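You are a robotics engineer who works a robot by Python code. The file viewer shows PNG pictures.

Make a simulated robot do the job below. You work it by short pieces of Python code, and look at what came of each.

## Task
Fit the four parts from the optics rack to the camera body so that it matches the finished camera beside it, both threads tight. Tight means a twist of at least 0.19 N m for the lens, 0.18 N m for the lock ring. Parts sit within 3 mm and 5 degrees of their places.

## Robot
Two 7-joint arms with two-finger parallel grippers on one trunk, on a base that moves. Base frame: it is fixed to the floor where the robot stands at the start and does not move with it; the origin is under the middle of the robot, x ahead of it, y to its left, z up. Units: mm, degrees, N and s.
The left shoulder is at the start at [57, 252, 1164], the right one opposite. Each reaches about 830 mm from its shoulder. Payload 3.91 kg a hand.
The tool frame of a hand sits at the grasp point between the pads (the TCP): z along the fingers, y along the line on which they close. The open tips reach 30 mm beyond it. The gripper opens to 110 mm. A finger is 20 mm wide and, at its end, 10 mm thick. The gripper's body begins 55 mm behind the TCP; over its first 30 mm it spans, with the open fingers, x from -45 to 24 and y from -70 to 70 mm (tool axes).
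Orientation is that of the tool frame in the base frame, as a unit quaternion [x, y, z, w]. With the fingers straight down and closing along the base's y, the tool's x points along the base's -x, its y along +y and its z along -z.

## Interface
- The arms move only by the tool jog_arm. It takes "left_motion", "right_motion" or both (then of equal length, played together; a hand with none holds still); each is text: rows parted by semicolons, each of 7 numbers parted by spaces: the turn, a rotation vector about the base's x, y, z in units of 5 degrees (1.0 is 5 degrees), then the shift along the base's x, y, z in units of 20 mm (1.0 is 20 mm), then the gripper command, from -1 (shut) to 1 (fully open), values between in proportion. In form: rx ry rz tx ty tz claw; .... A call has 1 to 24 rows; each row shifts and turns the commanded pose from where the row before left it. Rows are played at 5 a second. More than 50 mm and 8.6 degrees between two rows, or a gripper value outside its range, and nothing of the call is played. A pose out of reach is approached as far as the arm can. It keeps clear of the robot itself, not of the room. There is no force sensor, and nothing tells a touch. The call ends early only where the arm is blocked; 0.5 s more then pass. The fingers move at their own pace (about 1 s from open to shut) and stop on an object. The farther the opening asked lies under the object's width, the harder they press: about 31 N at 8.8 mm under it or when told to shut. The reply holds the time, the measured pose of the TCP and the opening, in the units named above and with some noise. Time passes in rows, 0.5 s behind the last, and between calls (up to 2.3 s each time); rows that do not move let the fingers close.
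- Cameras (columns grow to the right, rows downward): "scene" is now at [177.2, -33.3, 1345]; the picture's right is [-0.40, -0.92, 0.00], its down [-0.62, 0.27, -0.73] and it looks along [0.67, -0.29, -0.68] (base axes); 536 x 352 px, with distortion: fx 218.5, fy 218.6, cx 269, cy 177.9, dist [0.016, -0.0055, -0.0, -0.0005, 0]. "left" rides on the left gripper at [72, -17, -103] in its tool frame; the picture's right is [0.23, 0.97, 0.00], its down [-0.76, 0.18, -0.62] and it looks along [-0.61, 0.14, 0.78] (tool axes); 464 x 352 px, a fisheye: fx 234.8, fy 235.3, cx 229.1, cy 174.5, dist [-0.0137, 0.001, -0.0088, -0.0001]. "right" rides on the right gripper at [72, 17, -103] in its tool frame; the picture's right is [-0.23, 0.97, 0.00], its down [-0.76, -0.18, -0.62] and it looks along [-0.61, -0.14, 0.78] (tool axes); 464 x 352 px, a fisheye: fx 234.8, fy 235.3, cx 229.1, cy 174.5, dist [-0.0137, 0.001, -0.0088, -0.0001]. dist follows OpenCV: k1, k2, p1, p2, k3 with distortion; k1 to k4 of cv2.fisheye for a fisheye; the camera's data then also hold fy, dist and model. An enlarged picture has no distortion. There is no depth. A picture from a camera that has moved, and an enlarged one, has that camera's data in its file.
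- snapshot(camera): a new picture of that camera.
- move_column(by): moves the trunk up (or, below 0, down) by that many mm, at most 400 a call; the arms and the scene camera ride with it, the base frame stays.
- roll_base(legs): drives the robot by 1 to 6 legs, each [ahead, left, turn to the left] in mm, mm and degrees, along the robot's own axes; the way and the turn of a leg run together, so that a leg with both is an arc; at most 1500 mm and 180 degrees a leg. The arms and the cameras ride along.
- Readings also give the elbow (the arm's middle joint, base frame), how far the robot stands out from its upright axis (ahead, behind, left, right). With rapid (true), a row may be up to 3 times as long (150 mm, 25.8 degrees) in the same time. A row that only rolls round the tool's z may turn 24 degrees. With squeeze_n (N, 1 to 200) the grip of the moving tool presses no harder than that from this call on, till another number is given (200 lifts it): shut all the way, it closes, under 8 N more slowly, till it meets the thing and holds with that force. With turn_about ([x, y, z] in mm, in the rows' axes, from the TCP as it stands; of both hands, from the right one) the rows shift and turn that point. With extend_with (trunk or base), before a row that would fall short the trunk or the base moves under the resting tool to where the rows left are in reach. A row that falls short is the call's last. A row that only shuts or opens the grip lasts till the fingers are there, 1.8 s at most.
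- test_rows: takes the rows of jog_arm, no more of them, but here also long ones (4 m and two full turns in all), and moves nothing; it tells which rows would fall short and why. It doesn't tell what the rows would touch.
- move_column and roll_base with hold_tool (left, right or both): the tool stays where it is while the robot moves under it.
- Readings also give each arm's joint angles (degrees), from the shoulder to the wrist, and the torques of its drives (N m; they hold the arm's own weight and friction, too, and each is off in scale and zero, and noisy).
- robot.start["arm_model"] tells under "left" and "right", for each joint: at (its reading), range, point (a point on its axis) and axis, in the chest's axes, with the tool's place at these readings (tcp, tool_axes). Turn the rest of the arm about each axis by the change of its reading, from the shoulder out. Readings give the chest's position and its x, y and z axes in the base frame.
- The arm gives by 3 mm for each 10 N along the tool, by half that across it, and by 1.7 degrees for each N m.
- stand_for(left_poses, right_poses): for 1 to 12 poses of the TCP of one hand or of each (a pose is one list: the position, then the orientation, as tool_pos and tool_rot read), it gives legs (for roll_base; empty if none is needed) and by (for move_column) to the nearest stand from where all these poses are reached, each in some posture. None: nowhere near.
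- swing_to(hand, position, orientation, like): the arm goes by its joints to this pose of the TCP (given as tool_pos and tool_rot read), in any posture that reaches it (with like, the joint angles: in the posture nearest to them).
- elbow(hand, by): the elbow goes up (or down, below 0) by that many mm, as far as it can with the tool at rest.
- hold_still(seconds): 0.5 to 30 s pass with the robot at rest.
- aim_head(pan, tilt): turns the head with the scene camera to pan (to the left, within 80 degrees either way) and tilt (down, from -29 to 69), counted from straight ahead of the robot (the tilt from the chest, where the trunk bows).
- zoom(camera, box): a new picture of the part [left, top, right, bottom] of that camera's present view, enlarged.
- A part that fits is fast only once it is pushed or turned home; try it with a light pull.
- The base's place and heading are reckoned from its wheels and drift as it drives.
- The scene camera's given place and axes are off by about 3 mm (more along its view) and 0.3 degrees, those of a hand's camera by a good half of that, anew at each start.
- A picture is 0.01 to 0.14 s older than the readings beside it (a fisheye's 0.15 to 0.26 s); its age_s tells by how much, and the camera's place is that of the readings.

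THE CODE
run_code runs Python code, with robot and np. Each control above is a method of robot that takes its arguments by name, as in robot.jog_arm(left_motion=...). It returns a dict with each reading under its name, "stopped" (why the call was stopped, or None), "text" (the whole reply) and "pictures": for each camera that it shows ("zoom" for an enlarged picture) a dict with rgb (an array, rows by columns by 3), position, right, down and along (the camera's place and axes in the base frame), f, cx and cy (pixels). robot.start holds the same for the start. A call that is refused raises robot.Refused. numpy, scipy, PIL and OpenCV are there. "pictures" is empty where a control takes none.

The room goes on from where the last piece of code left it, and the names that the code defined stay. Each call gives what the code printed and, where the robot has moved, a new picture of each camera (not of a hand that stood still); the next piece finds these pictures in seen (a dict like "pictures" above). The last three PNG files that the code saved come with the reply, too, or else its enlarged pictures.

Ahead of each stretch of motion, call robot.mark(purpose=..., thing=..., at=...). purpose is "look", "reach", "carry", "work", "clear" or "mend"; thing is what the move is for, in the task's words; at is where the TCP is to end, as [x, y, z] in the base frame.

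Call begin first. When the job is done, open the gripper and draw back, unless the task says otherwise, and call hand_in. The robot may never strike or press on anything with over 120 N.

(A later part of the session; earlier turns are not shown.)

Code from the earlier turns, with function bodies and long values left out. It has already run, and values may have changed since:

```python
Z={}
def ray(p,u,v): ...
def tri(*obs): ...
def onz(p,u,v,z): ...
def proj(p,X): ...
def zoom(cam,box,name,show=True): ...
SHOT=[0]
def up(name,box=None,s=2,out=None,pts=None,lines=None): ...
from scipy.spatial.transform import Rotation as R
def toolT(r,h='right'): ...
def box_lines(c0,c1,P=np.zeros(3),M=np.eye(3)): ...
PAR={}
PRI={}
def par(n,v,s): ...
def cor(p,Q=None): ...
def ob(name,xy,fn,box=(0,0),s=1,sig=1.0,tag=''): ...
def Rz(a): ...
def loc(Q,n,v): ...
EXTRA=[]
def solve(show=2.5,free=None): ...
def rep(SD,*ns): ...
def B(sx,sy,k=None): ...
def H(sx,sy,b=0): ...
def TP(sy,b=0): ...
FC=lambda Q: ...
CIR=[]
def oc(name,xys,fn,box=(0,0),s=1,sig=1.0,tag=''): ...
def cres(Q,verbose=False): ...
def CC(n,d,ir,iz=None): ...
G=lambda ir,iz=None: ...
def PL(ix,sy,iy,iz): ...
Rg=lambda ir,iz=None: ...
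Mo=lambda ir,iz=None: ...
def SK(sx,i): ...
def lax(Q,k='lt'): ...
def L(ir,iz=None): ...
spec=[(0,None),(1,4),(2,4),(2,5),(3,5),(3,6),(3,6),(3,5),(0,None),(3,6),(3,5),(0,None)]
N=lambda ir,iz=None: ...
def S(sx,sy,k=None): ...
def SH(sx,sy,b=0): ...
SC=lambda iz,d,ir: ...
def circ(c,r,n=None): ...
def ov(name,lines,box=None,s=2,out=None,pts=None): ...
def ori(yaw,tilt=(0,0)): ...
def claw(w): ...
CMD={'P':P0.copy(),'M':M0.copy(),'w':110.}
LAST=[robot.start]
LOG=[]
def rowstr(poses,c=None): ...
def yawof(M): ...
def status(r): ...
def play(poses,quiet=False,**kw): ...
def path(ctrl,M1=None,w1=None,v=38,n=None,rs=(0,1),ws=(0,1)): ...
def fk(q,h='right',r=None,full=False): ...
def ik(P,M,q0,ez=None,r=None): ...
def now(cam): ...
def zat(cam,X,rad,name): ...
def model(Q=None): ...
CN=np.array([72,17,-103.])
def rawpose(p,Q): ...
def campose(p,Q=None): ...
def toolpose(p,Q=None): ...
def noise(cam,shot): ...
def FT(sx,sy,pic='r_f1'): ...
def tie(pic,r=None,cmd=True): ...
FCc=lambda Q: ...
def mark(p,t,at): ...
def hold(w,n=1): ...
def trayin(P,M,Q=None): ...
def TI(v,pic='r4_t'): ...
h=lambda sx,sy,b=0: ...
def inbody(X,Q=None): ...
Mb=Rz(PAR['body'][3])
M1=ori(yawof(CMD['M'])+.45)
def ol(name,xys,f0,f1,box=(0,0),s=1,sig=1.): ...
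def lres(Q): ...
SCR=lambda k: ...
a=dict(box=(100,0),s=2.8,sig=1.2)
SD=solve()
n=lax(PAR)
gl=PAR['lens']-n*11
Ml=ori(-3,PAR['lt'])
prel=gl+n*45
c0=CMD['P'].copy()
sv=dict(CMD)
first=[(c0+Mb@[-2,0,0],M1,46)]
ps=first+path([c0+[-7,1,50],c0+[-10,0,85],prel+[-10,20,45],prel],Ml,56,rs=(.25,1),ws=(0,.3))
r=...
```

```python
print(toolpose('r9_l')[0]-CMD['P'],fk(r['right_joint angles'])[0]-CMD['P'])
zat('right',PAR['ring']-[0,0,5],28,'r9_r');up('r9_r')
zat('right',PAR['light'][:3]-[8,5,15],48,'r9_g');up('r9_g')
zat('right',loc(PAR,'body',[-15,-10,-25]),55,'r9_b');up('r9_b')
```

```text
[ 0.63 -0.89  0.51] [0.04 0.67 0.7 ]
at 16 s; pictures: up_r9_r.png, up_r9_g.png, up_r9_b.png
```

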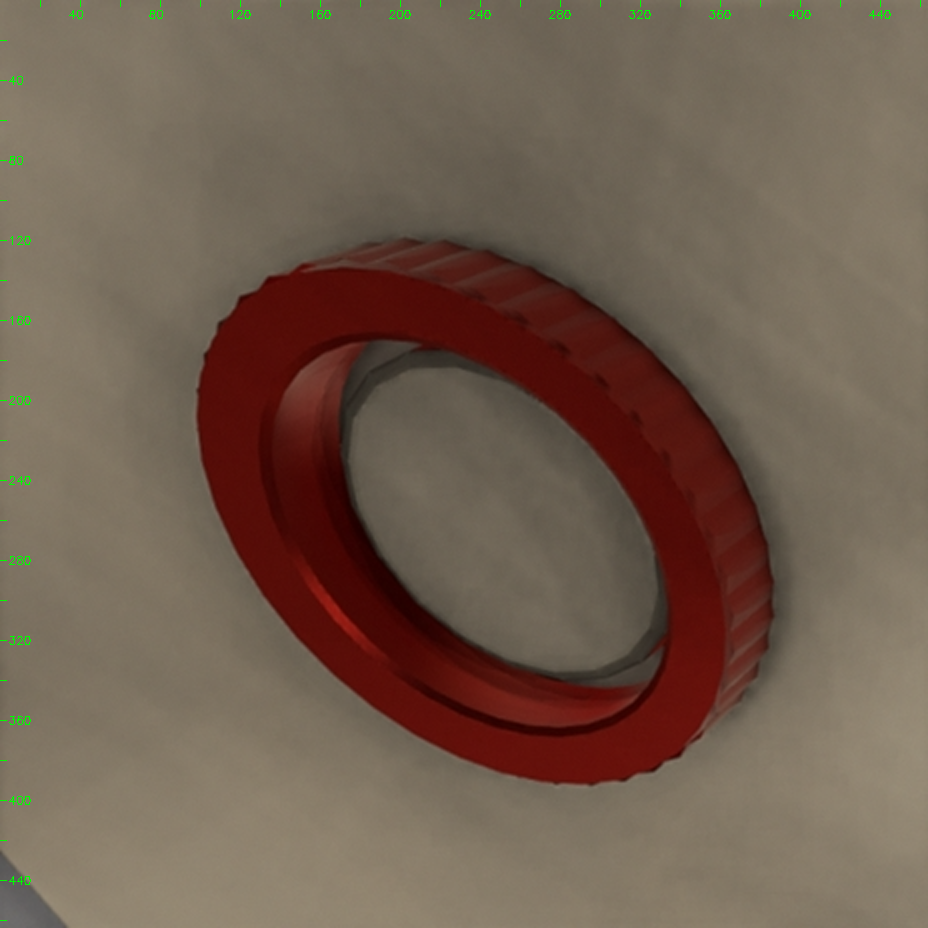

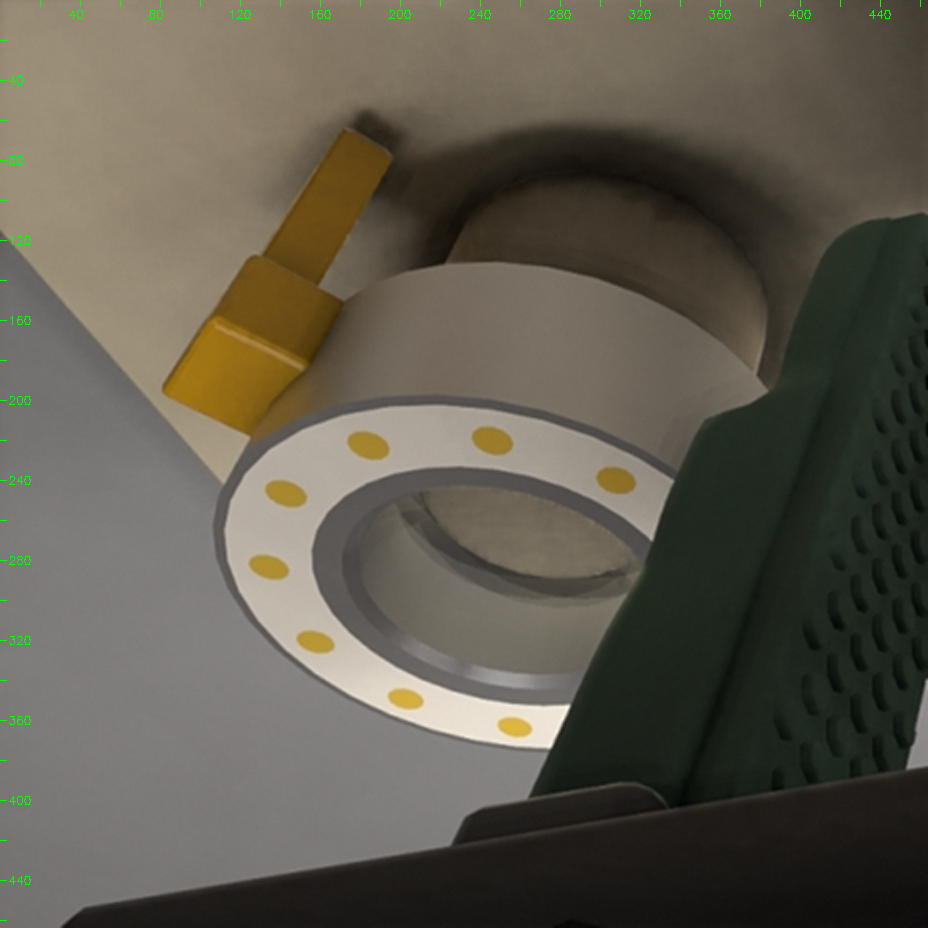

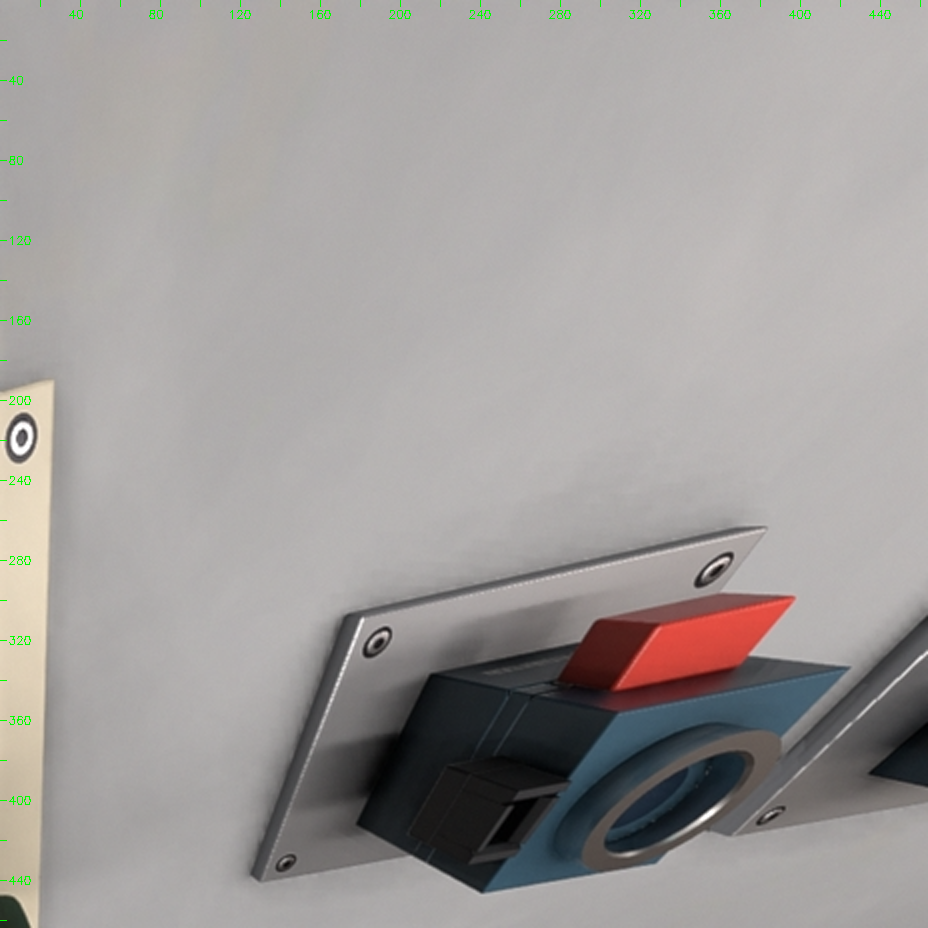

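```python
for k in PRI:
    if k.startswith('n_right') or k.startswith('n_left'): PRI[k]=(PRI[k][0],np.array([1.]*3+[.08]*3))
oc('r9_l',[(278,585),(569,583),(422,454),(424,716)],L(0),s=2,sig=.8)
oc('r9_l',[(425,150),(300,197),(555,197)],L(3,6),s=2);oc('r9_l',[(425,196),(204,400),(652,400)],L(3,5),s=2,sig=1.5);oc('r9_l',[(425,249)],L(2,5),s=2,sig=1.5);oc('r9_l',[(232,520),(617,520),(422,343)],L(2,4),s=2,sig=1.5);oc('r9_l',[(422,375)],L(1,4),s=2,sig=1.5)
oc('r9_r',[(197,410),(350,267),(585,785),(726,630),(320,650)],Rg(0),s=2,sig=1.5);oc('r9_r',[(258,445),(375,332),(560,736),(677,620)],Rg(1),s=2,sig=1.5);oc('r9_r',[(774,600),(410,238),(640,350)],Rg(0,3),s=2,sig=1.5)
oc('r9_g',[(616,480),(492,440),(368,445),(285,493),(268,567),(315,641),(405,698),(514,727)],G(0),s=2,sig=.8);oc('r9_g',[(213,527),(425,395),(550,750)],G(1),s=2);oc('r9_g',[(490,262),(650,298)],G(1,2),s=2)
for xy,f in [((214,316),PL(0,-1,1,2)),((161,390),PL(0,1,1,2)),((253,254),PL(0,-1,1,3)),((345,127),PL(4,-1,6,7)),((393,155),PL(5,-1,6,7))]: ob('r9_g',xy,f,s=2,sig=1.5,tag='plug')
for xy,f in [((850,667),B(-1,1)),((617,712),B(-1,-1)),((483,893),B(1,-1)),((432,674),B(-1,-1,1)),((356,824),B(1,-1,1)),((716,569),SCR('bodyFL')),((379,641),SCR('bodyFR'))]: ob('r9_b',xy,f,s=2,sig=1,tag='body')
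for xy,f in [((317,172),B(1,1)),((616,106),B(1,-1)),((404,391),B(-1,1)),((718,317),B(-1,-1)),((415,628),B(-1,1,1)),((711,553),B(-1,-1,1)),((333,408),B(1,1,1))]: ob('s9_b',xy,f,s=2,tag='body')
SD=solve();cres(PAR,True);rep(SD,'c_right','body','lens','lt','ld','light','pd','gd','ring','rd','zs','n_right_9')
def lens_in(pic,Q=None):
    Q=Q or PAR;P,M=toolpose(pic,Q);return M.T@(Q['lens']-lax(Q)*36-P),M.T@lax(Q)
print('knurl centre, axis in tool',lens_in('r9_l'),'tool-cmd',toolpose('r9_l')[0]-CMD['P'])
```

```text
rms 0.533322803081128
  big r2_t tray [172.75 380.75] [-1.08 -4.12]
  circ l_tray  [0.96 3.11 1.03]
  circ r_ring  [ 5.92 -1.95 -0.98]
  circ r9_l  [-0.25 -2.55 -2.47]
  circ r9_r  [-0.01 -0.9   0.32 -1.28 -3.65]
c_right [ 1.38  0.23 -4.21  0.05 -0.08  0.21] +- [0.27 0.4  0.7  0.07 0.07 0.07]
body [626.85 -96.98 920.56  -5.86] +- [0.49 0.34 0.72 0.11]
lens [ 610.68 -309.82  914.06] +- [0.47 0.39 0.71]
lt [ 1.1 -7.1] +- [0.19 0.19]
ld [10.79 12.63 14.97 18.98  9.15 30.08 42.37] +- [0.05 0.15 0.07 0.07 0.16 0.15 0.2 ]
light [ 629.84 -399.79  920.56 -151.41] +- [0.54 0.51 0.72 0.51]
pd [37.67  6.78 10.78 21.29 36.88 31.04  5.67 48.74] +- [0.18 0.16 0.36 0.47 0.25 0.29 0.23 0.4 ]
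gd [23.75 28.74 22.7  16.65 15.11 -0.  ] +- [ 0.06  0.13  0.22  0.18  0.2  30.  ]
ring [ 535.03 -394.95  876.43] +- [0.49 0.48 0.74]
rd [18.19 14.24 12.21 10.21] +- [0.09 0.1  0.48 0.42]
zs [866.31 865.84] +- [0.79 0.8 ]
n_right_9 [-0.03  2.23  1.47  0.03  0.03  0.07] +- [0.32 0.36 0.3  0.05 0.06 0.05]
knurl centre, axis in tool (array([ 0.4 , -2.49, 72.32]), array([ 0.  ,  0.01, -1.  ])) tool-cmd [0.57 1.49 1.92]
at 16 s; pictures: none, as the robot has not moved
```

```python
kc,ax=lens_in('r9_l')
gl=CMD['P']+CMD['M']@(kc-[0,0,25])
Ml=ori(-3,PAR['lt'])
mark('reach','lens',gl)
c0=CMD['P'].copy()
ps=path([c0+CMD['M']@[kc[0],kc[1],15],gl],Ml,47,n=4,ws=(.3,.9))
ps+=[(gl,Ml,47),(gl,Ml,0)]
r=play(ps,squeeze_n=15)
sh=SHOT[0];noise('right',sh);noise('scene',sh)
zat('right',gl-n*10,40,'r10');tie('r10',cmd=False);ov('r10',model()['lens']);up('r10')
```

```text
t 18.7 stop None P [ 612.7 -312.3  901.2] dP [ 1.26 -0.92 -0.02] yaw -2.78 dR [-0.03 -0.04  0.13] w 36.9
   q [ 103.8   59.1  -87.2   84.7  -97.    76.4 -151. ] tau [14.62  1.21  7.52  0.53 -0.05 -0.11 -0.05]
at 19 s; pictures: scene, right, ov_r10.png, up_r10.png
```

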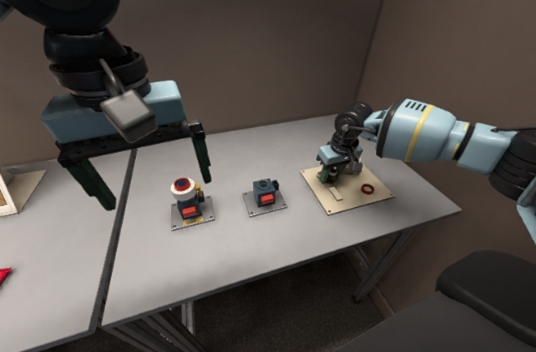

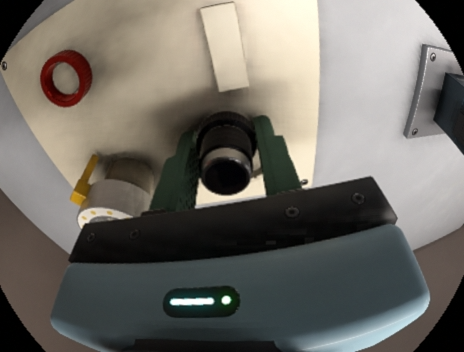

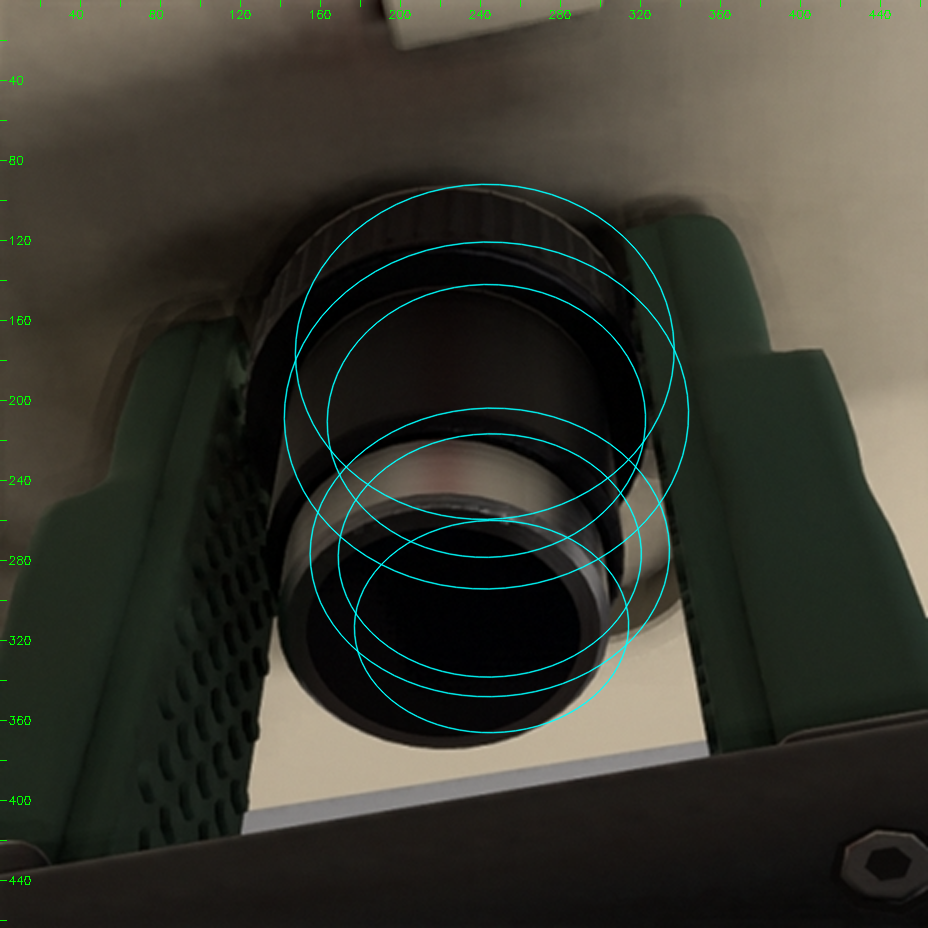

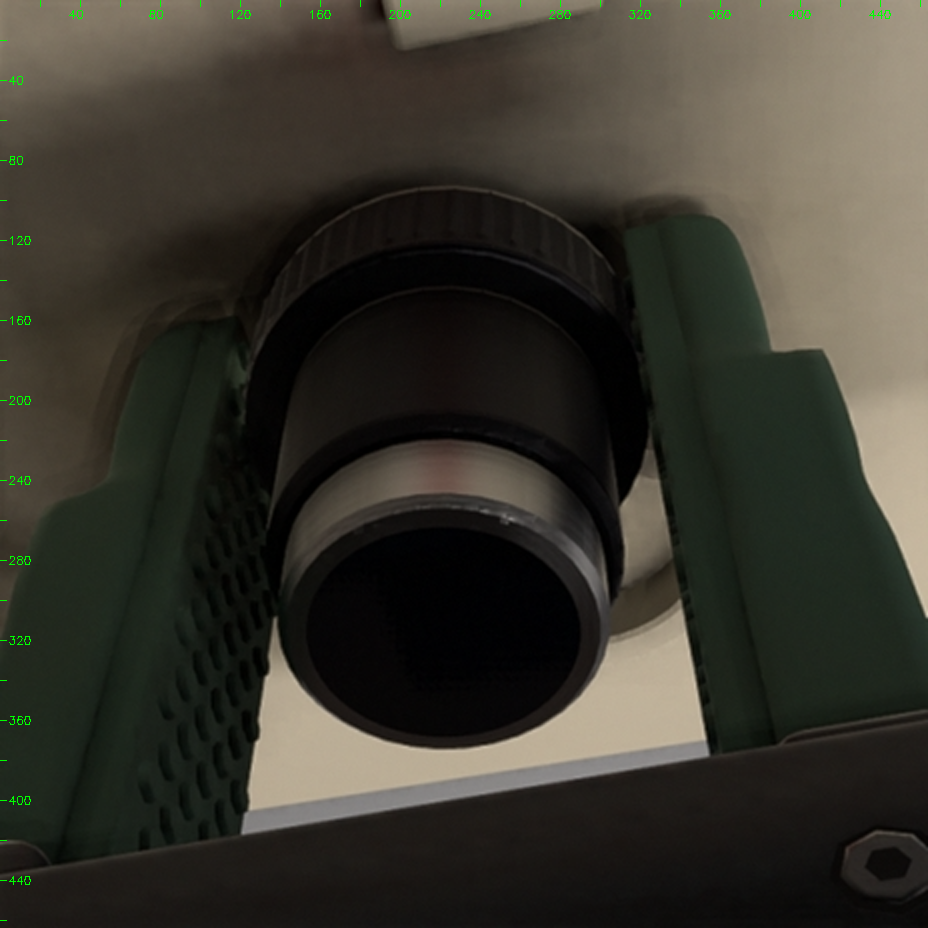

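```python
hv=PAR['body'][:3]+[0,0,8.15+38+9]
mark('carry','lens',PAR['body'][:3]+[0,0,8.15+37])
ps=path([gl+n*70,[612,-270,1005],hv+[0,-15,30],hv],ori(30),rs=(.1,.95))
for p,m,w in ps: print(p)
r=play(ps)
sh=SHOT[0];noise('right',sh);noise('scene',sh);noise('left',sh);print(sh)
zat('right',hv-[0,0,25],48,'r11');tie('r11');up('r11')
zat('scene',hv-[0,0,45],55,'s11');up('s11')
zat('left',hv-[0,0,45],55,'l11');up('l11')
```

```text
[ 609.73 -310.63  918.  ]
[ 608.56 -304.61  940.29]
[ 609.19 -287.61  962.99]
[ 611.66 -260.01  979.69]
[ 614.98 -227.13  989.58]
[ 618.43 -193.09  994.16]
[ 621.6  -160.77  994.64]
[ 624.21 -132.47  991.74]
[ 626.07 -110.18  985.7 ]
[626.85 -96.98 975.71]
t 21.1 stop None P [627.7 -97.3 975. ] dP [ 0.85 -0.32 -0.71] yaw 29.80 dR [ 0.05  0.25 -0.2 ] w 0.0
   q [ 112.5   32.8  -87.3   81.2  -91.3   91.8 -161.6] tau [18.06  0.57  8.    0.4  -0.04 -0.02 -0.01]
11
at 21 s; pictures: scene, right, up_r11.png, up_s11.png, up_l11.png
```

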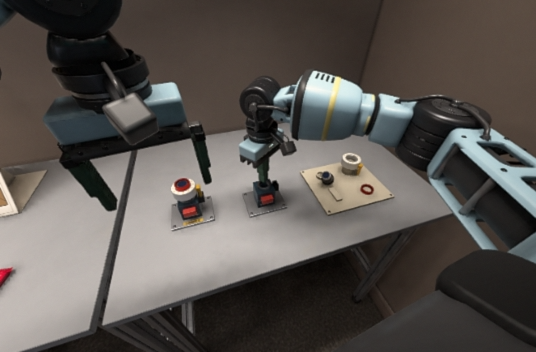

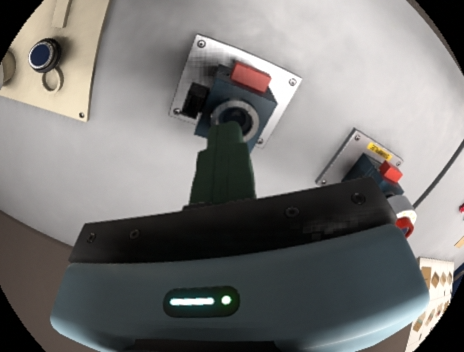

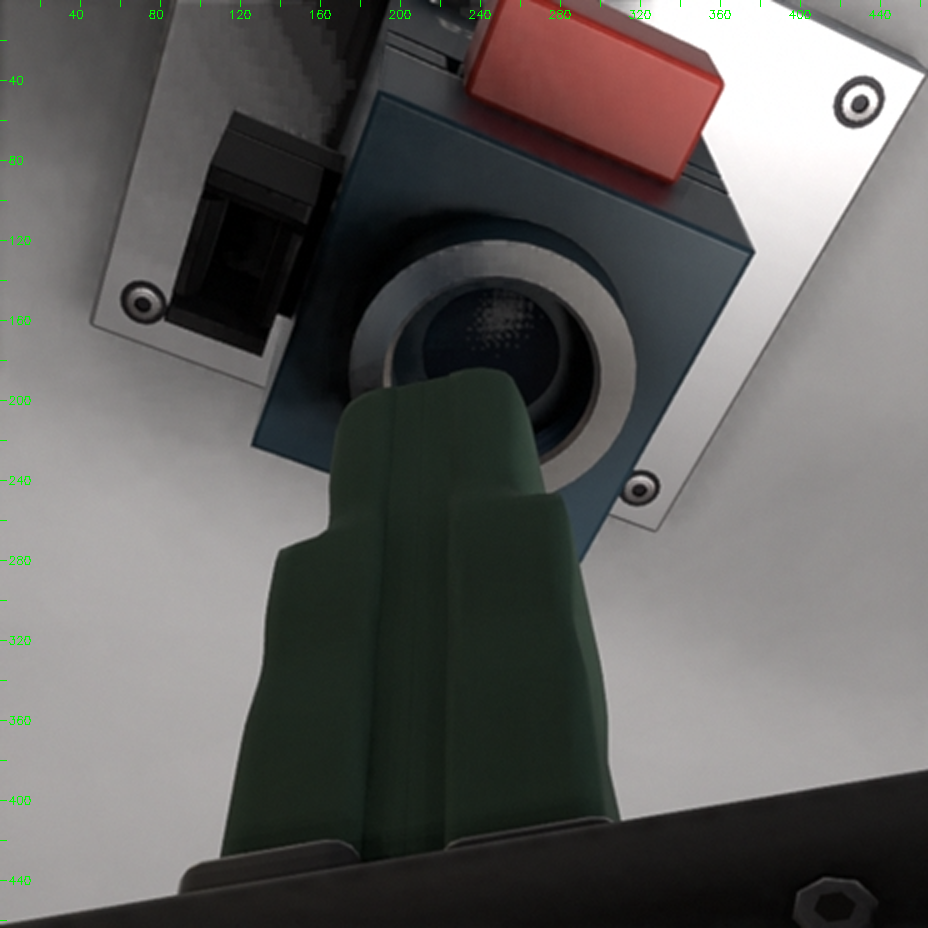

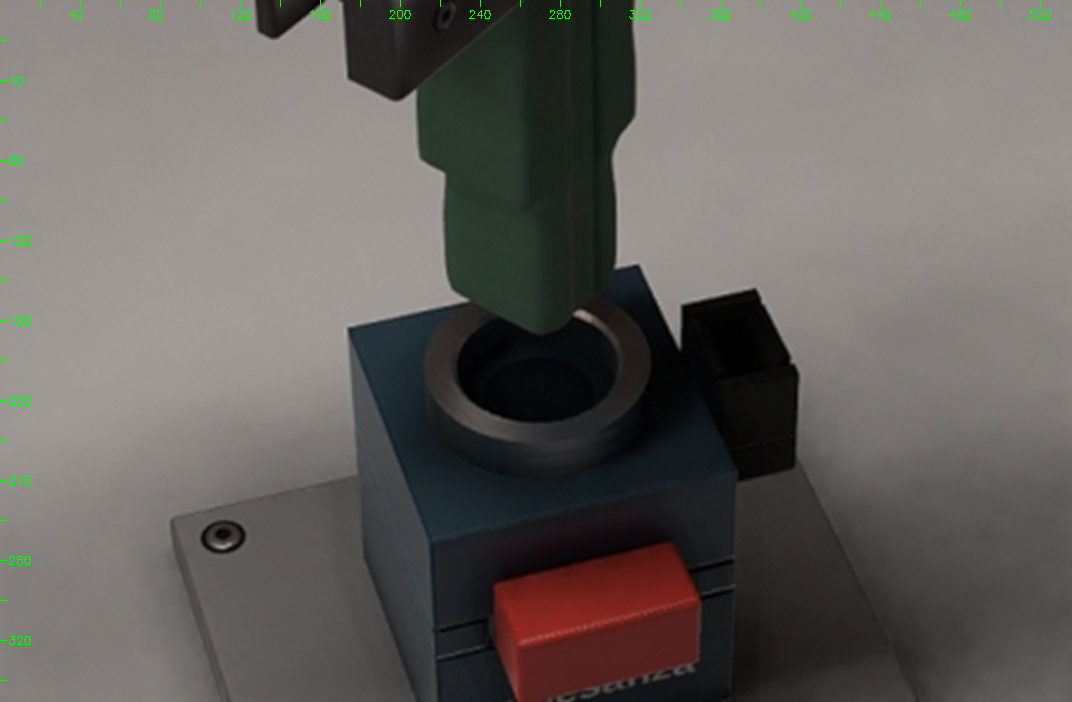

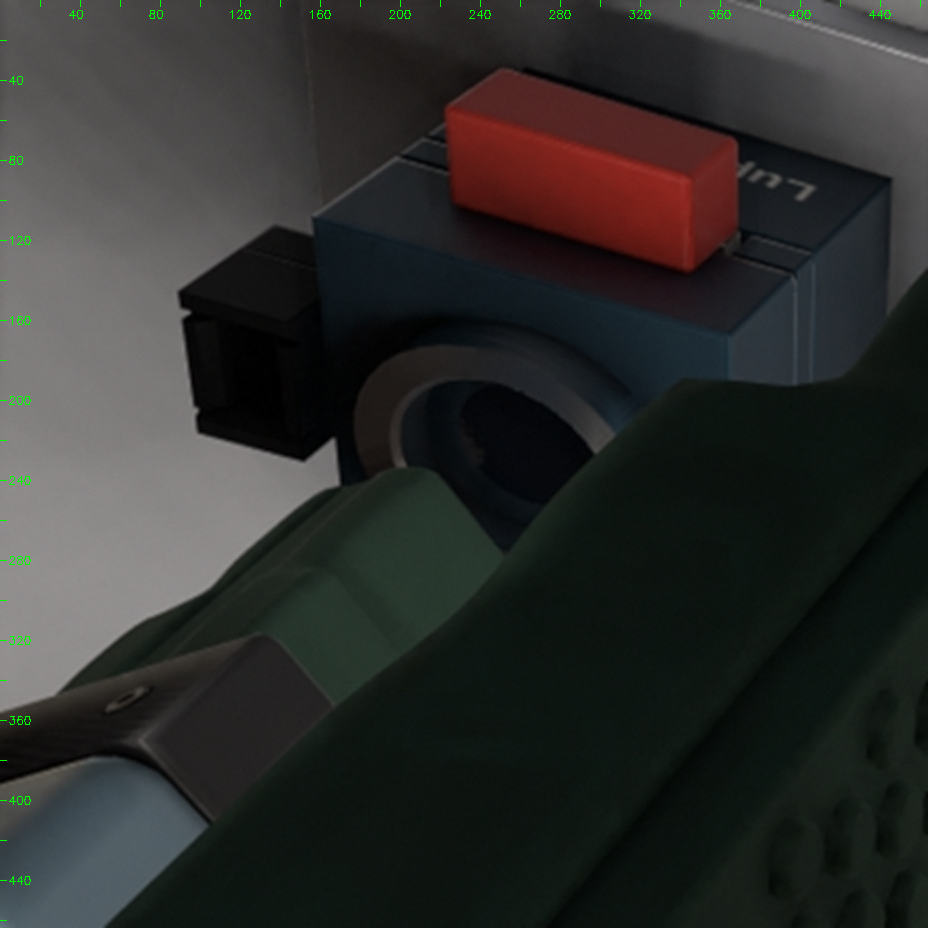

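```python
print(LOG[-2][1]['text']);print(LOG[-1][1]['text'])
zat('scene',PAR['lens']-[0,0,22],45,'s11_l');ov('s11_l',model()['lens'],[100,0,440,351],2.8);up('s11_l',[100,0,440,351],2.8)
zat('right',PAR['lens']-[-8,0,22],42,'r11_l');up('r11_l')
```

```text
t: 18.7
left_tool_pos: [482.8, 110.1, 1155.4]
left_tool_rot: [0.001, 1.0, 0.0, -0.001]
left_gripper_width: 109.9
left_joint angles: [139.2, 14.4, -88.4, 93.5, 114.7, -96.0, 80.7]
left_joint torques: [15.69, 2.12, 7.32, -2.27, 0.19, 0.06, -0.06]
left_elbow: [405.7, 405.8, 1301.9]
right_tool_pos: [612.7, -312.3, 901.2]
right_tool_rot: [0.025, 0.998, 0.011, 0.062]
right_gripper_width: 36.9
right_joint angles: [103.8, 59.1, -87.2, 84.7, -97.0, 76.4, -151.0]
right_joint torques: [14.62, 1.21, 7.52, 0.53, -0.05, -0.11, -0.05]
right_elbow: [300.5, -419.3, 1127.6]
right joints allow a turn about the tool's z of: [320.0, -20.0]
trunk travel left (down, up): [-425.0, 89.0]
robot x, y, heading: [48.7, 98.0, 0.1]
stands out: [600.0, 281.0, 363.0, 587.0]
chest position: [88.7, 100.9, 1170.4]
chest axes: [[0.9115, -0.0013, -0.4113], [0.0014, 1.0, 0.0], [0.4113, -0.0006, 0.9115]]
head pan, tilt: [-23.7, 43.0]
t: 21.1
left_tool_pos: [482.9, 110.1, 1155.1]
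left_tool_rot: [0.001, 1.0, 0.0, -0.001]
left_gripper_width: 109.9
left_joint angles: [138.8, 14.4, -88.7, 93.5, 114.5, -95.7, 80.7]
left_joint torques: [15.94, 2.51, 7.62, -2.12, 0.2, 0.05, -0.09]
left_elbow: [407.3, 405.6, 1305.4]
right_tool_pos: [627.7, -97.3, 975.0]
right_tool_rot: [-0.257, 0.966, 0.001, -0.002]
right_gripper_width: 0.0
right_joint angles: [112.5, 32.8, -87.3, 81.2, -91.3, 91.8, -161.6]
right_joint torques: [18.06, 0.57, 8.0, 0.4, -0.04, -0.02, -0.01]
right_elbow: [399.9, -307.2, 1155.5]
right joints allow a turn about the tool's z of: [330.0, -10.0]
trunk travel left (down, up): [-425.0, 89.0]
robot x, y, heading: [48.7, 98.0, 0.1]
stands out: [632.0, 280.0, 363.0, 477.0]
chest position: [88.6, 100.2, 1171.4]
chest axes: [[0.9131, -0.0013, -0.4077], [0.0014, 1.0, 0.0], [0.4077, -0.0005, 0.9131]]
head pan, tilt: [-23.7, 43.0]
at 21 s; pictures: ov_s11_l.png, up_s11_l.png, up_r11_l.png
```

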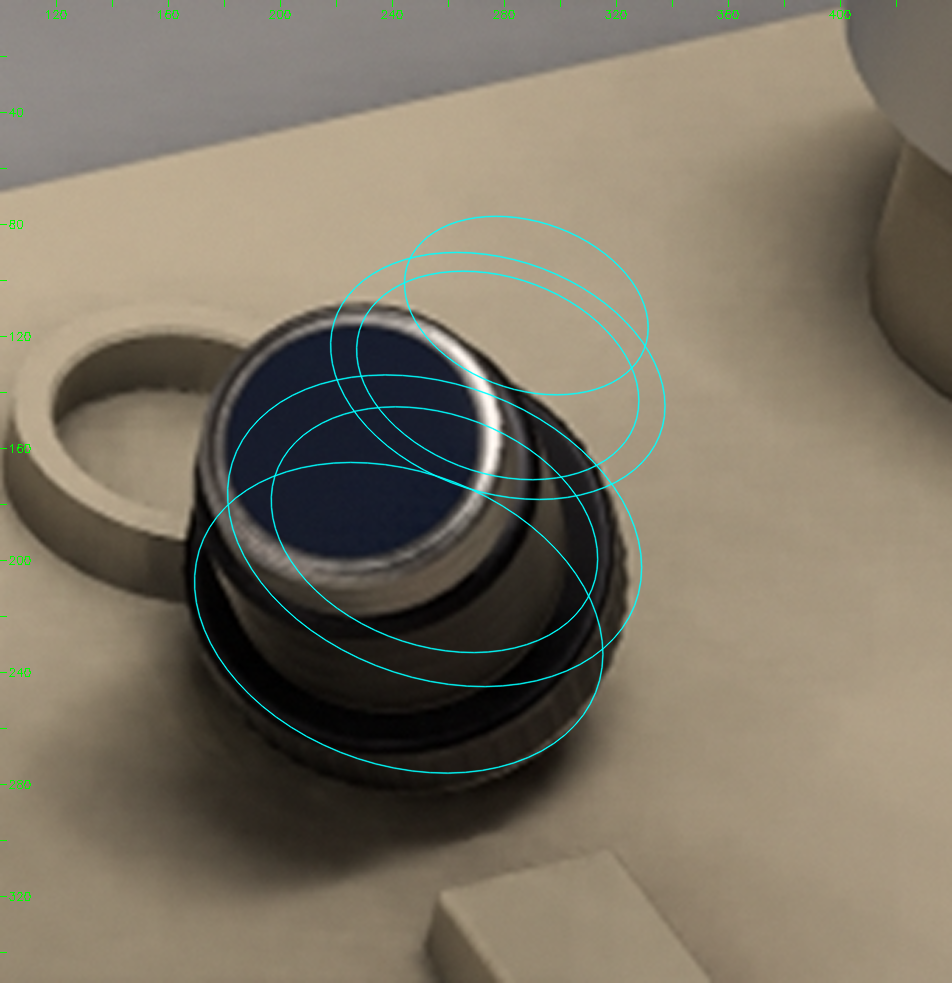

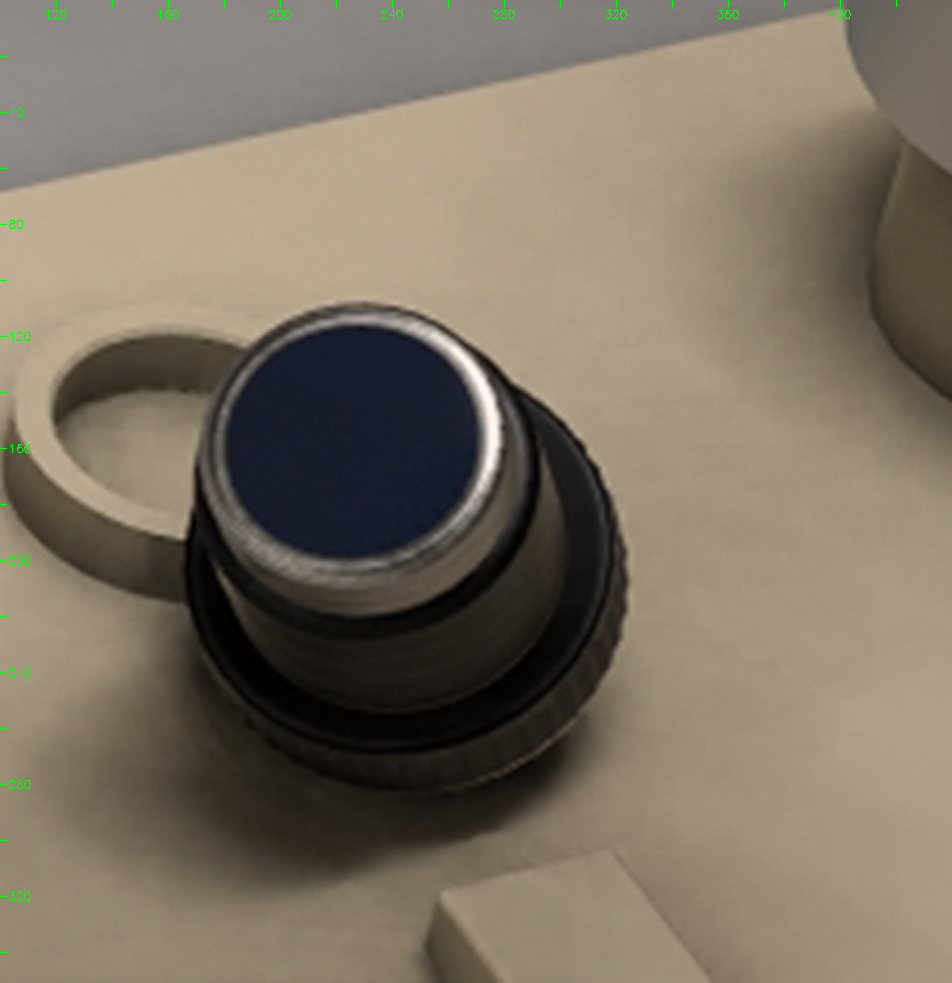

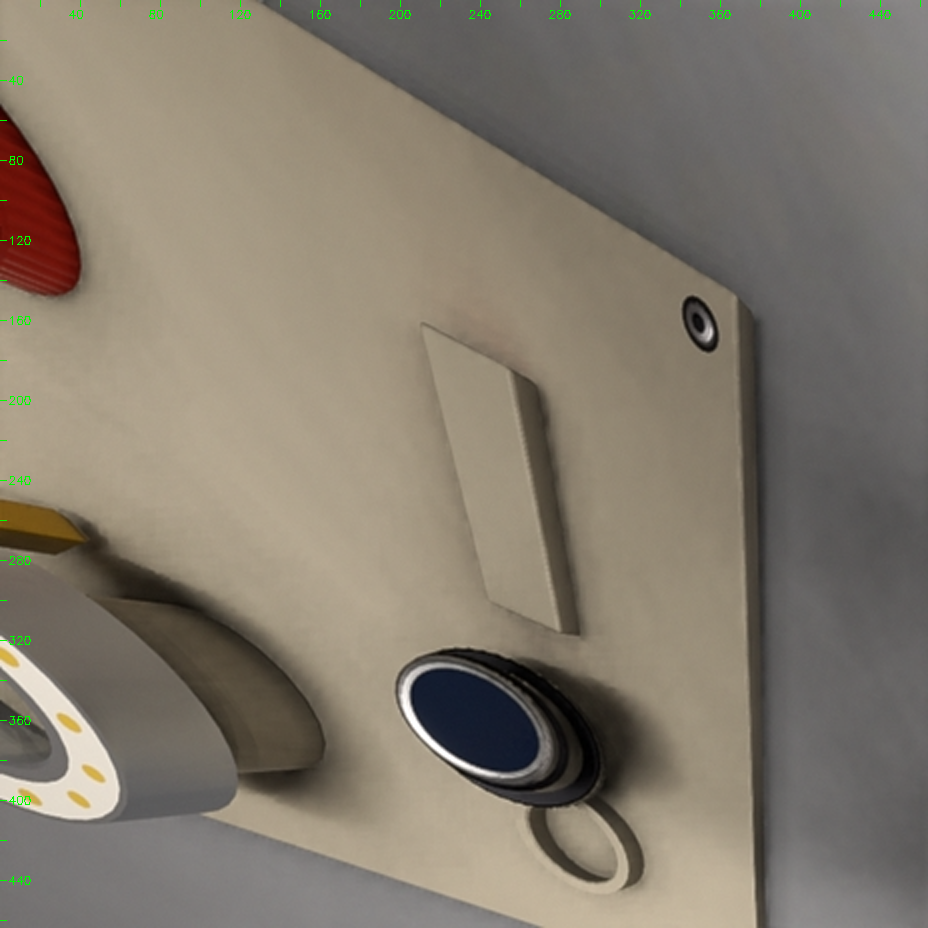

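```python
def LN(c,t):
    def mk(ir,iz=None): return lambda Q:(Q[c]-lax(Q,t)*(0 if iz is None else Q['ld'][iz]),Q['ld'][ir],lax(Q,t))
    return mk
for xy,f in [((379,92),B(-1,-1)),((756,252),B(-1,1)),((251,445),B(1,-1)),((861,103),SCR('bodyFL')),((640,489),SCR('bodyBL'))]: ob('r11',xy,f,s=2,sig=1,tag='body')
oc('r11',[(349,380),(490,240),(636,372),(590,467)],Mo(0,2),s=2);oc('r11',[(384,375),(495,276),(601,372)],Mo(1,2),s=2)
ob('r11_l',(699,323),lambda Q:np.r_[Q['rackFL'],Q['zs'][0]],s=2,sig=1.5)
for xy,f in [((348,328),B(1,1)),((639,264),B(1,-1)),((433,544),B(-1,1)),((737,472),B(-1,-1)),((223,535),SCR('bodyBL'))]: ob('s11',xy,f,s=2,tag='body')
par('lens2',[605,-288,908],50);par('lt2',[-30,-10],40);L2=LN('lens2','lt2')
a=dict(box=(100,0),s=2.8,sig=1.)
oc('s11_l',[(224,445),(481,430),(355,323),(345,560)],L2(0),**a);oc('s11_l',[(184,565),(380,753),(612,560),(560,415)],L2(3,5),**a);oc('s11_l',[(420,792),(565,727),(629,595)],L2(3,6),**a);oc('s11_l',[(385,711),(567,555)],L2(2,5),**a);oc('s11_l',[(355,638),(541,480)],L2(2,4),**a)
oc('r11_l',[(410,700),(540,745),(445,667),(505,772)],L2(0),s=2,sig=1);oc('r11_l',[(550,808),(601,760)],L2(3,5),s=2,sig=1.5)
# lens as it sat in the fingers
par('lin',[0,0,-11],20);par('lint',[0,0],10)
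def LI(pic,c='lin',t='lint'):
    def mk(ir,iz=None):
        def f(Q):
            P,M=toolpose(pic,Q);a=-lax(Q,t)
            return P+M@(Q[c]-a*(0 if iz is None else Q['ld'][iz])),Q['ld'][ir],M@a
        return f
    return mk
Li=LI('r10')
oc('r10',[(306,635),(581,632),(445,526),(445,733)],Li(0),s=2,sig=1.2);oc('r10',[(440,186),(320,227),(560,220)],Li(3,6),s=2);oc('r10',[(440,247),(246,410),(648,410)],Li(3,5),s=2,sig=2);oc('r10',[(440,287)],Li(2,5),s=2);oc('r10',[(440,438)],Li(1,4),s=2);oc('r10',[(624,550)],Li(2,4),s=2,sig=1.5)
SD=solve();cres(PAR,True);rep(SD,'c_right','body','lens','lt','lens2','lt2','lin','lint','ld','zs','nest','nd')
n2=lax(PAR,'lt2');print(n2,np.degrees(np.arccos(n2[2])),'knurl bottom centre',PAR['lens2']-n2*PAR['ld'][6],'before',PAR['lens']-lax(PAR)*PAR['ld'][6])
print('tool-cmd',toolpose('r11')[0]-CMD['P'])
ll=[circ(*L2(*sp)(PAR)) for sp in spec[:6]]
ov('s11_l',ll,[100,0,440,351],2.8);ov('r11_l',ll,[180,300,340,460],5)
```

```text
rms 0.5428095368577689
  big r2_t tray [172.75 380.75] [-1.03 -4.16]
  circ l_tray  [0.84 3.11 1.04]
  circ r_ring  [ 5.9  -1.87 -1.05]
  circ r9_l  [-0.21 -2.56 -2.44]
  circ r9_r  [ 0.09 -0.93  0.27 -1.21 -3.65]
c_right [ 1.38  0.45 -5.47  0.15 -0.09  0.1 ] +- [0.26 0.4  0.73 0.07 0.07 0.07]
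body [625.67 -96.29 920.98  -5.79] +- [0.47 0.34 0.74 0.11]
lens [ 609.98 -309.13  914.43] +- [0.47 0.38 0.72]
lt [ 1.12 -6.97] +- [0.19 0.19]
lens2 [ 603.58 -286.66  911.1 ] +- [0.69 0.8  1.09]
lt2 [-30.71 -14.62] +- [0.37 0.41]
lin [  0.2   -0.21 -13.69] +- [0.6  0.26 0.96]
lint [0.  0.9] +- [0.39 0.44]
ld [10.81 12.65 14.99 19.    9.14 30.05 42.32] +- [0.04 0.14 0.06 0.06 0.16 0.15 0.19]
zs [866.54 866.38] +- [0.79 0.81]
nest [ 644.84 -305.32  873.05] +- [1.86 1.28 1.99]
nd [16.92 12.95  7.42] +- [0.4  0.49 0.55]
[-0.24  0.51  0.83] 34.01080231371115 knurl bottom centre [ 613.76 -308.03  876.02] before [ 615.12 -308.31  872.43]
tool-cmd [ 1.22 -4.59  2.81]
at 21 s; pictures: ov_s11_l.png, ov_r11_l.png
```

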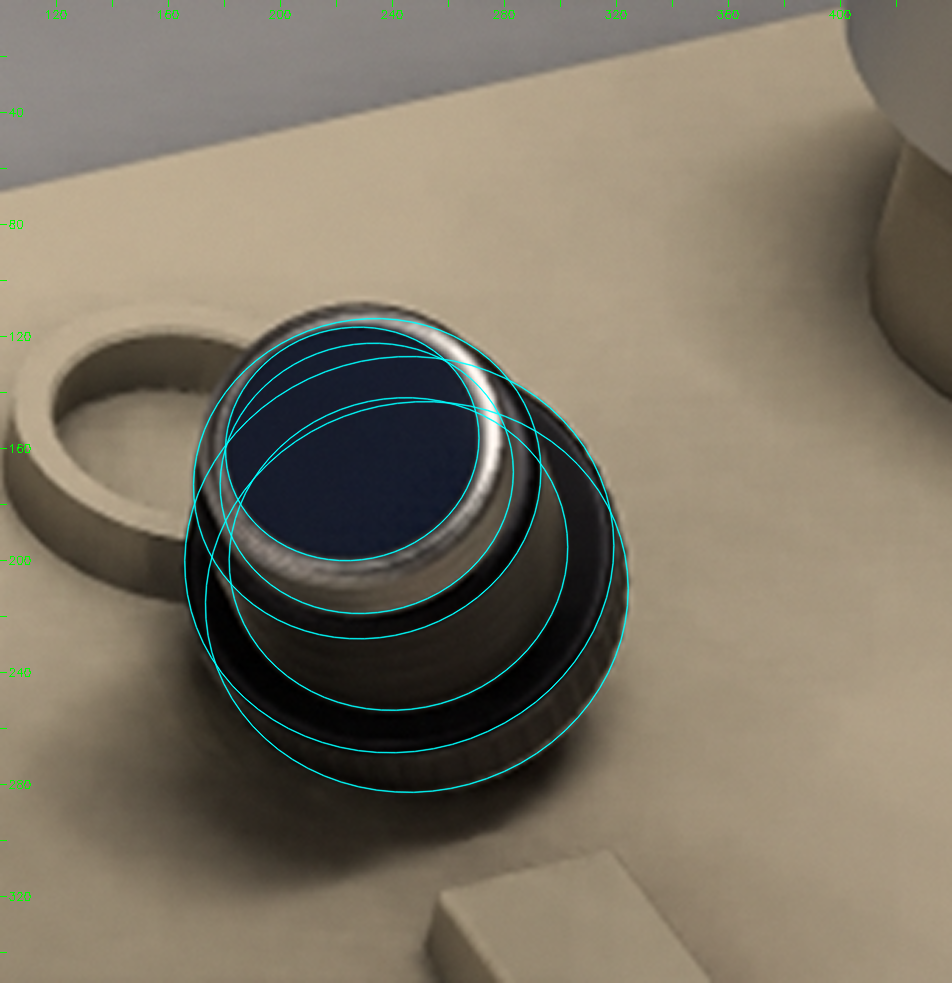

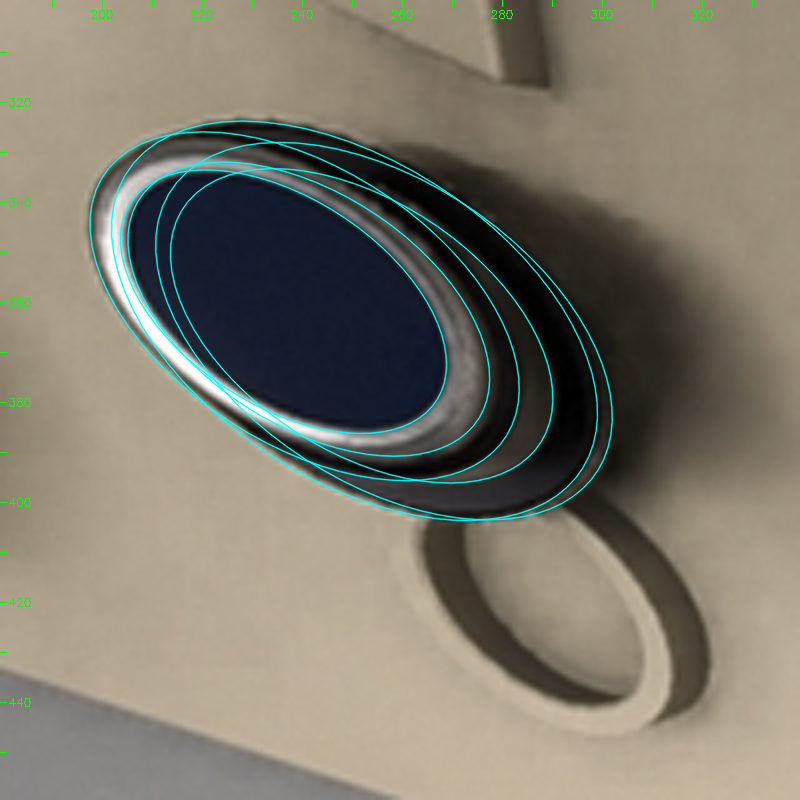

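```python
for k in ['r2_t','r3_t','r4_t','r5','r6','r7','r9_l','r10','r11']: print(k,Z[k]['age_s'],end='; ')
print(now('right')['age_s'],now('right')['age_s'])
EXTRA[:]=[cres,lres,lambda Q:(TI(lambda t:[0,0,0],'r3_t')(Q)-Q['tray'][:3])/[.3,.7,.2]]
def tie2(pic,r,c=None,step=None,lam=(.25,.2)):
    sh=Z[pic]['shot'];P,M=toolT(r);k='n_right_%d'%sh
    if k not in PAR: noise('right',sh)
    Pg,Mg=toolpose(pic,{**PAR,k:np.zeros(6)})
    PRI[k]=(np.zeros(6),np.array([.8]*3+[.08]*3) if step is None else np.array([8.]*3+[.5]*3))
    if step is not None: par('lam%d'%sh,[lam[0]],lam[1])
    def g(Q):
        p,m=toolpose(pic,Q)
        if step is not None: p=p+Q['lam%d'%sh][0]*np.array(step)
        e=[(p-P)/.8]
        if step is not None: e.append((p-Pg)/.8)
        else: e.append(np.degrees(R.from_matrix(m@M.T).as_rotvec())/.1)
        if c is not None: e.append((p-c['P'])/.5)
        return np.concatenate(e)
    EXTRA.append(g)
tie2('r3_t',LOG[0][1],LOG[0][0]);tie2('r4_t',LOG[1][1],LOG[1][0],[11,12,-2.5]);tie2('r5',LOG[2][1],LOG[2][0],[3,-.3,0]);tie2('r6',LOG[3][1],None,[1.5,0,0]);tie2('r7',LOG[4][1])
tie2('r9_l',LOG[6][1],LOG[6][0],[3,-10.9,-12.1]);tie2('r10',LOG[7][1],LOG[7][0]);tie2('r11',LOG[8][1],LOG[8][0],[.8,13.2,-10])
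SD=solve();rep(SD,'c_right','c_scene','body','lens','lens2','lt2','lin','lint','ld','zs','light','ring','tin','lam4','lam5','lam9','lam11','ft')
n2=lax(PAR,'lt2')
ax=np.cross([0,0,1.],n2);ang=np.arccos(n2[2]);ax/=np.linalg.norm(ax)
yaw2=np.degrees(np.arctan2(n2[1],n2[0]))-180
M2=R.from_rotvec(ax*ang).as_matrix()@ori(yaw2)
g2=PAR['lens2']-n2*(30.05-1.5-30);pre2=g2+n2*42
print(yaw2,M2,g2,pre2,'camera',g2+M2@CN)
q=np.array(LAST[0]['right_joint angles'])
for P_ in (pre2,g2): print(ik(P_,M2,q,1160))
```

```text
r2_t 0.228; r3_t 0.219; r4_t 0.211; r5 0.232; r6 0.238; r7 0.24; r9_l 0.236; r10 0.229; r11 0.238; 0.238 0.238
rms 0.5289822196289642
  big r2_t tray [172.75 380.75] [-1.13 -4.1 ]
c_right [ 1.39  0.04 -3.9   0.01 -0.09  0.11] +- [0.27 0.4  0.69 0.08 0.07 0.07]
c_scene [ 4.43 -3.72  5.89  0.27 -0.01 -0.04] +- [1.   0.92 1.06 0.08 0.09 0.08]
body [625.92 -97.   920.88  -5.8 ] +- [0.49 0.33 0.71 0.11]
lens [ 610.2  -309.36  914.29] +- [0.47 0.41 0.7 ]
lens2 [ 603.51 -286.82  911.82] +- [0.82 0.89 1.16]
lt2 [-30.6  -14.62] +- [0.36 0.41]
lin [ -0.52  -0.37 -12.56] +- [0.58 0.25 0.93]
lint [0.03 0.79] +- [0.39 0.44]
ld [10.8  12.62 14.96 18.96  9.13 29.97 42.21] +- [0.04 0.14 0.07 0.07 0.16 0.15 0.19]
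zs [866.67 866.35] +- [0.78 0.8 ]
light [ 629.36 -399.09  920.81 -151.42] +- [0.56 0.54 0.72 0.51]
ring [ 534.58 -394.35  877.08] +- [0.52 0.52 0.76]
tin [  5.04  -0.   -14.67  -0.07   0.17  -0.34] +- [0.38 0.2  0.66 0.28 0.4  0.23]
lam4 [0.02] +- [0.03]
lam5 [0.52] +- [0.19]
lam9 [0.18] +- [0.03]
lam11 [0.4] +- [0.04]
ft [ 9.91 55.25 30.09] +- [0.18 0.28 0.52]
-64.46525296799003 [[-0.36  0.9   0.24]
 [ 0.75  0.43 -0.5 ]
 [-0.56 -0.   -0.83]] [ 603.16 -286.09  913.03] [ 593.06 -264.95  947.88] camera [ 567.97 -172.99  958.33]
(array([ 114.63,   50.73, -100.65,  103.23, -121.99,   96.04,  -61.9 ]), np.float64(3.678841433538672e-05), array([ 339.79, -391.11, 1160.  ]))
(array([ 115.54,   50.47, -107.94,   98.95, -122.65,   88.25,  -61.91]), np.float64(3.898894277583245e-05), array([ 340.24, -390.67, 1160.  ]))
at 21 s; pictures: none, as the robot has not moved
```

```python
def path2(ctrl,M1=None,w1=None,ws=(0,1),v=40,extra=1):
    """like path, with the turn spread evenly near its limit and soft ends"""
    M1=CMD['M'] if M1 is None else M1
    rv=R.from_matrix(M1@CMD['M'].T).as_rotvec();ang=np.degrees(np.linalg.norm(rv))
    n=max(len(path(ctrl,CMD['M'],w1,v=v)),int(np.ceil(ang/8.3))+1)
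    ps=path(ctrl,CMD['M'],w1,n=n,ws=ws)
    wt=np.ones(n);wt[0]=wt[-1]=.5;f=np.cumsum(wt)/wt.sum()
    ps=[(p,R.from_rotvec(rv*fi).as_matrix()@CMD['M'],w) for (p,m,w),fi in zip(ps,f)]
    return ps+[ps[-1]]*extra
mark('mend','lens',g2)
c0=CMD['P'].copy()
ps=path2([c0+[-8,-30,20],pre2+n2*50,pre2],M2,52,ws=(0,.2))
for p,m,w in ps: print(p,'tip',p+m@[0,0,30],round(w))
r=play(ps,squeeze_n=200)
sh=SHOT[0];noise('right',sh);noise('scene',sh);print(sh)
zat('right',PAR['lens2']-n2*20,36,'r12');tie2('r12',r,dict(CMD))
ll=[circ(*L2(*sp)(PAR)) for sp in spec[:6]]
ov('r12',ll);up('r12')
```

```text
[ 624.81 -104.27  979.46] tip [ 625.59 -104.54  949.47] 12
[ 621.82 -114.43  982.65] tip [ 624.1  -115.4   952.75] 27
[ 618.05 -127.12  985.01] tip [ 621.72 -128.97  955.3 ] 46
[ 613.7  -141.89  986.37] tip [ 618.62 -144.79  956.92] 52
[ 609.04 -158.21  986.61] tip [ 615.03 -162.33  957.5 ] 52
[ 604.33 -175.5   985.63] tip [ 611.22 -180.94  956.95] 52
[ 599.89 -193.06  983.38] tip [ 607.46 -199.94  955.17] 52
[ 596.03 -210.21  979.81] tip [ 604.06 -218.58  952.14] 52
[ 593.05 -226.2   974.93] tip [ 601.31 -236.1   947.84] 52
[ 591.22 -240.27  968.84] tip [ 599.48 -251.72  942.37] 52
[ 590.73 -251.71  961.82] tip [ 598.74 -264.67  935.98] 52
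[ 591.5  -259.94  954.5 ] tip [ 599.03 -274.35  929.29] 52
[ 593.06 -264.95  947.88] tip [ 600.27 -280.05  922.98] 52
[ 593.06 -264.95  947.88] tip [ 600.27 -280.05  922.98] 52
t 24.2 stop None P [ 594.3 -265.8  946.7] dP [ 1.24 -0.85 -1.18] yaw -64.51 dR [-0.1   0.15 -0.04] w 51.9
   q [ 109.4   51.   -93.3  102.9 -124.8   99.3  -64.3] tau [15.37  1.12  7.94  0.57 -0.61  0.32  0.  ]
12
at 24 s; pictures: scene, right, ov_r12.png, up_r12.png
```

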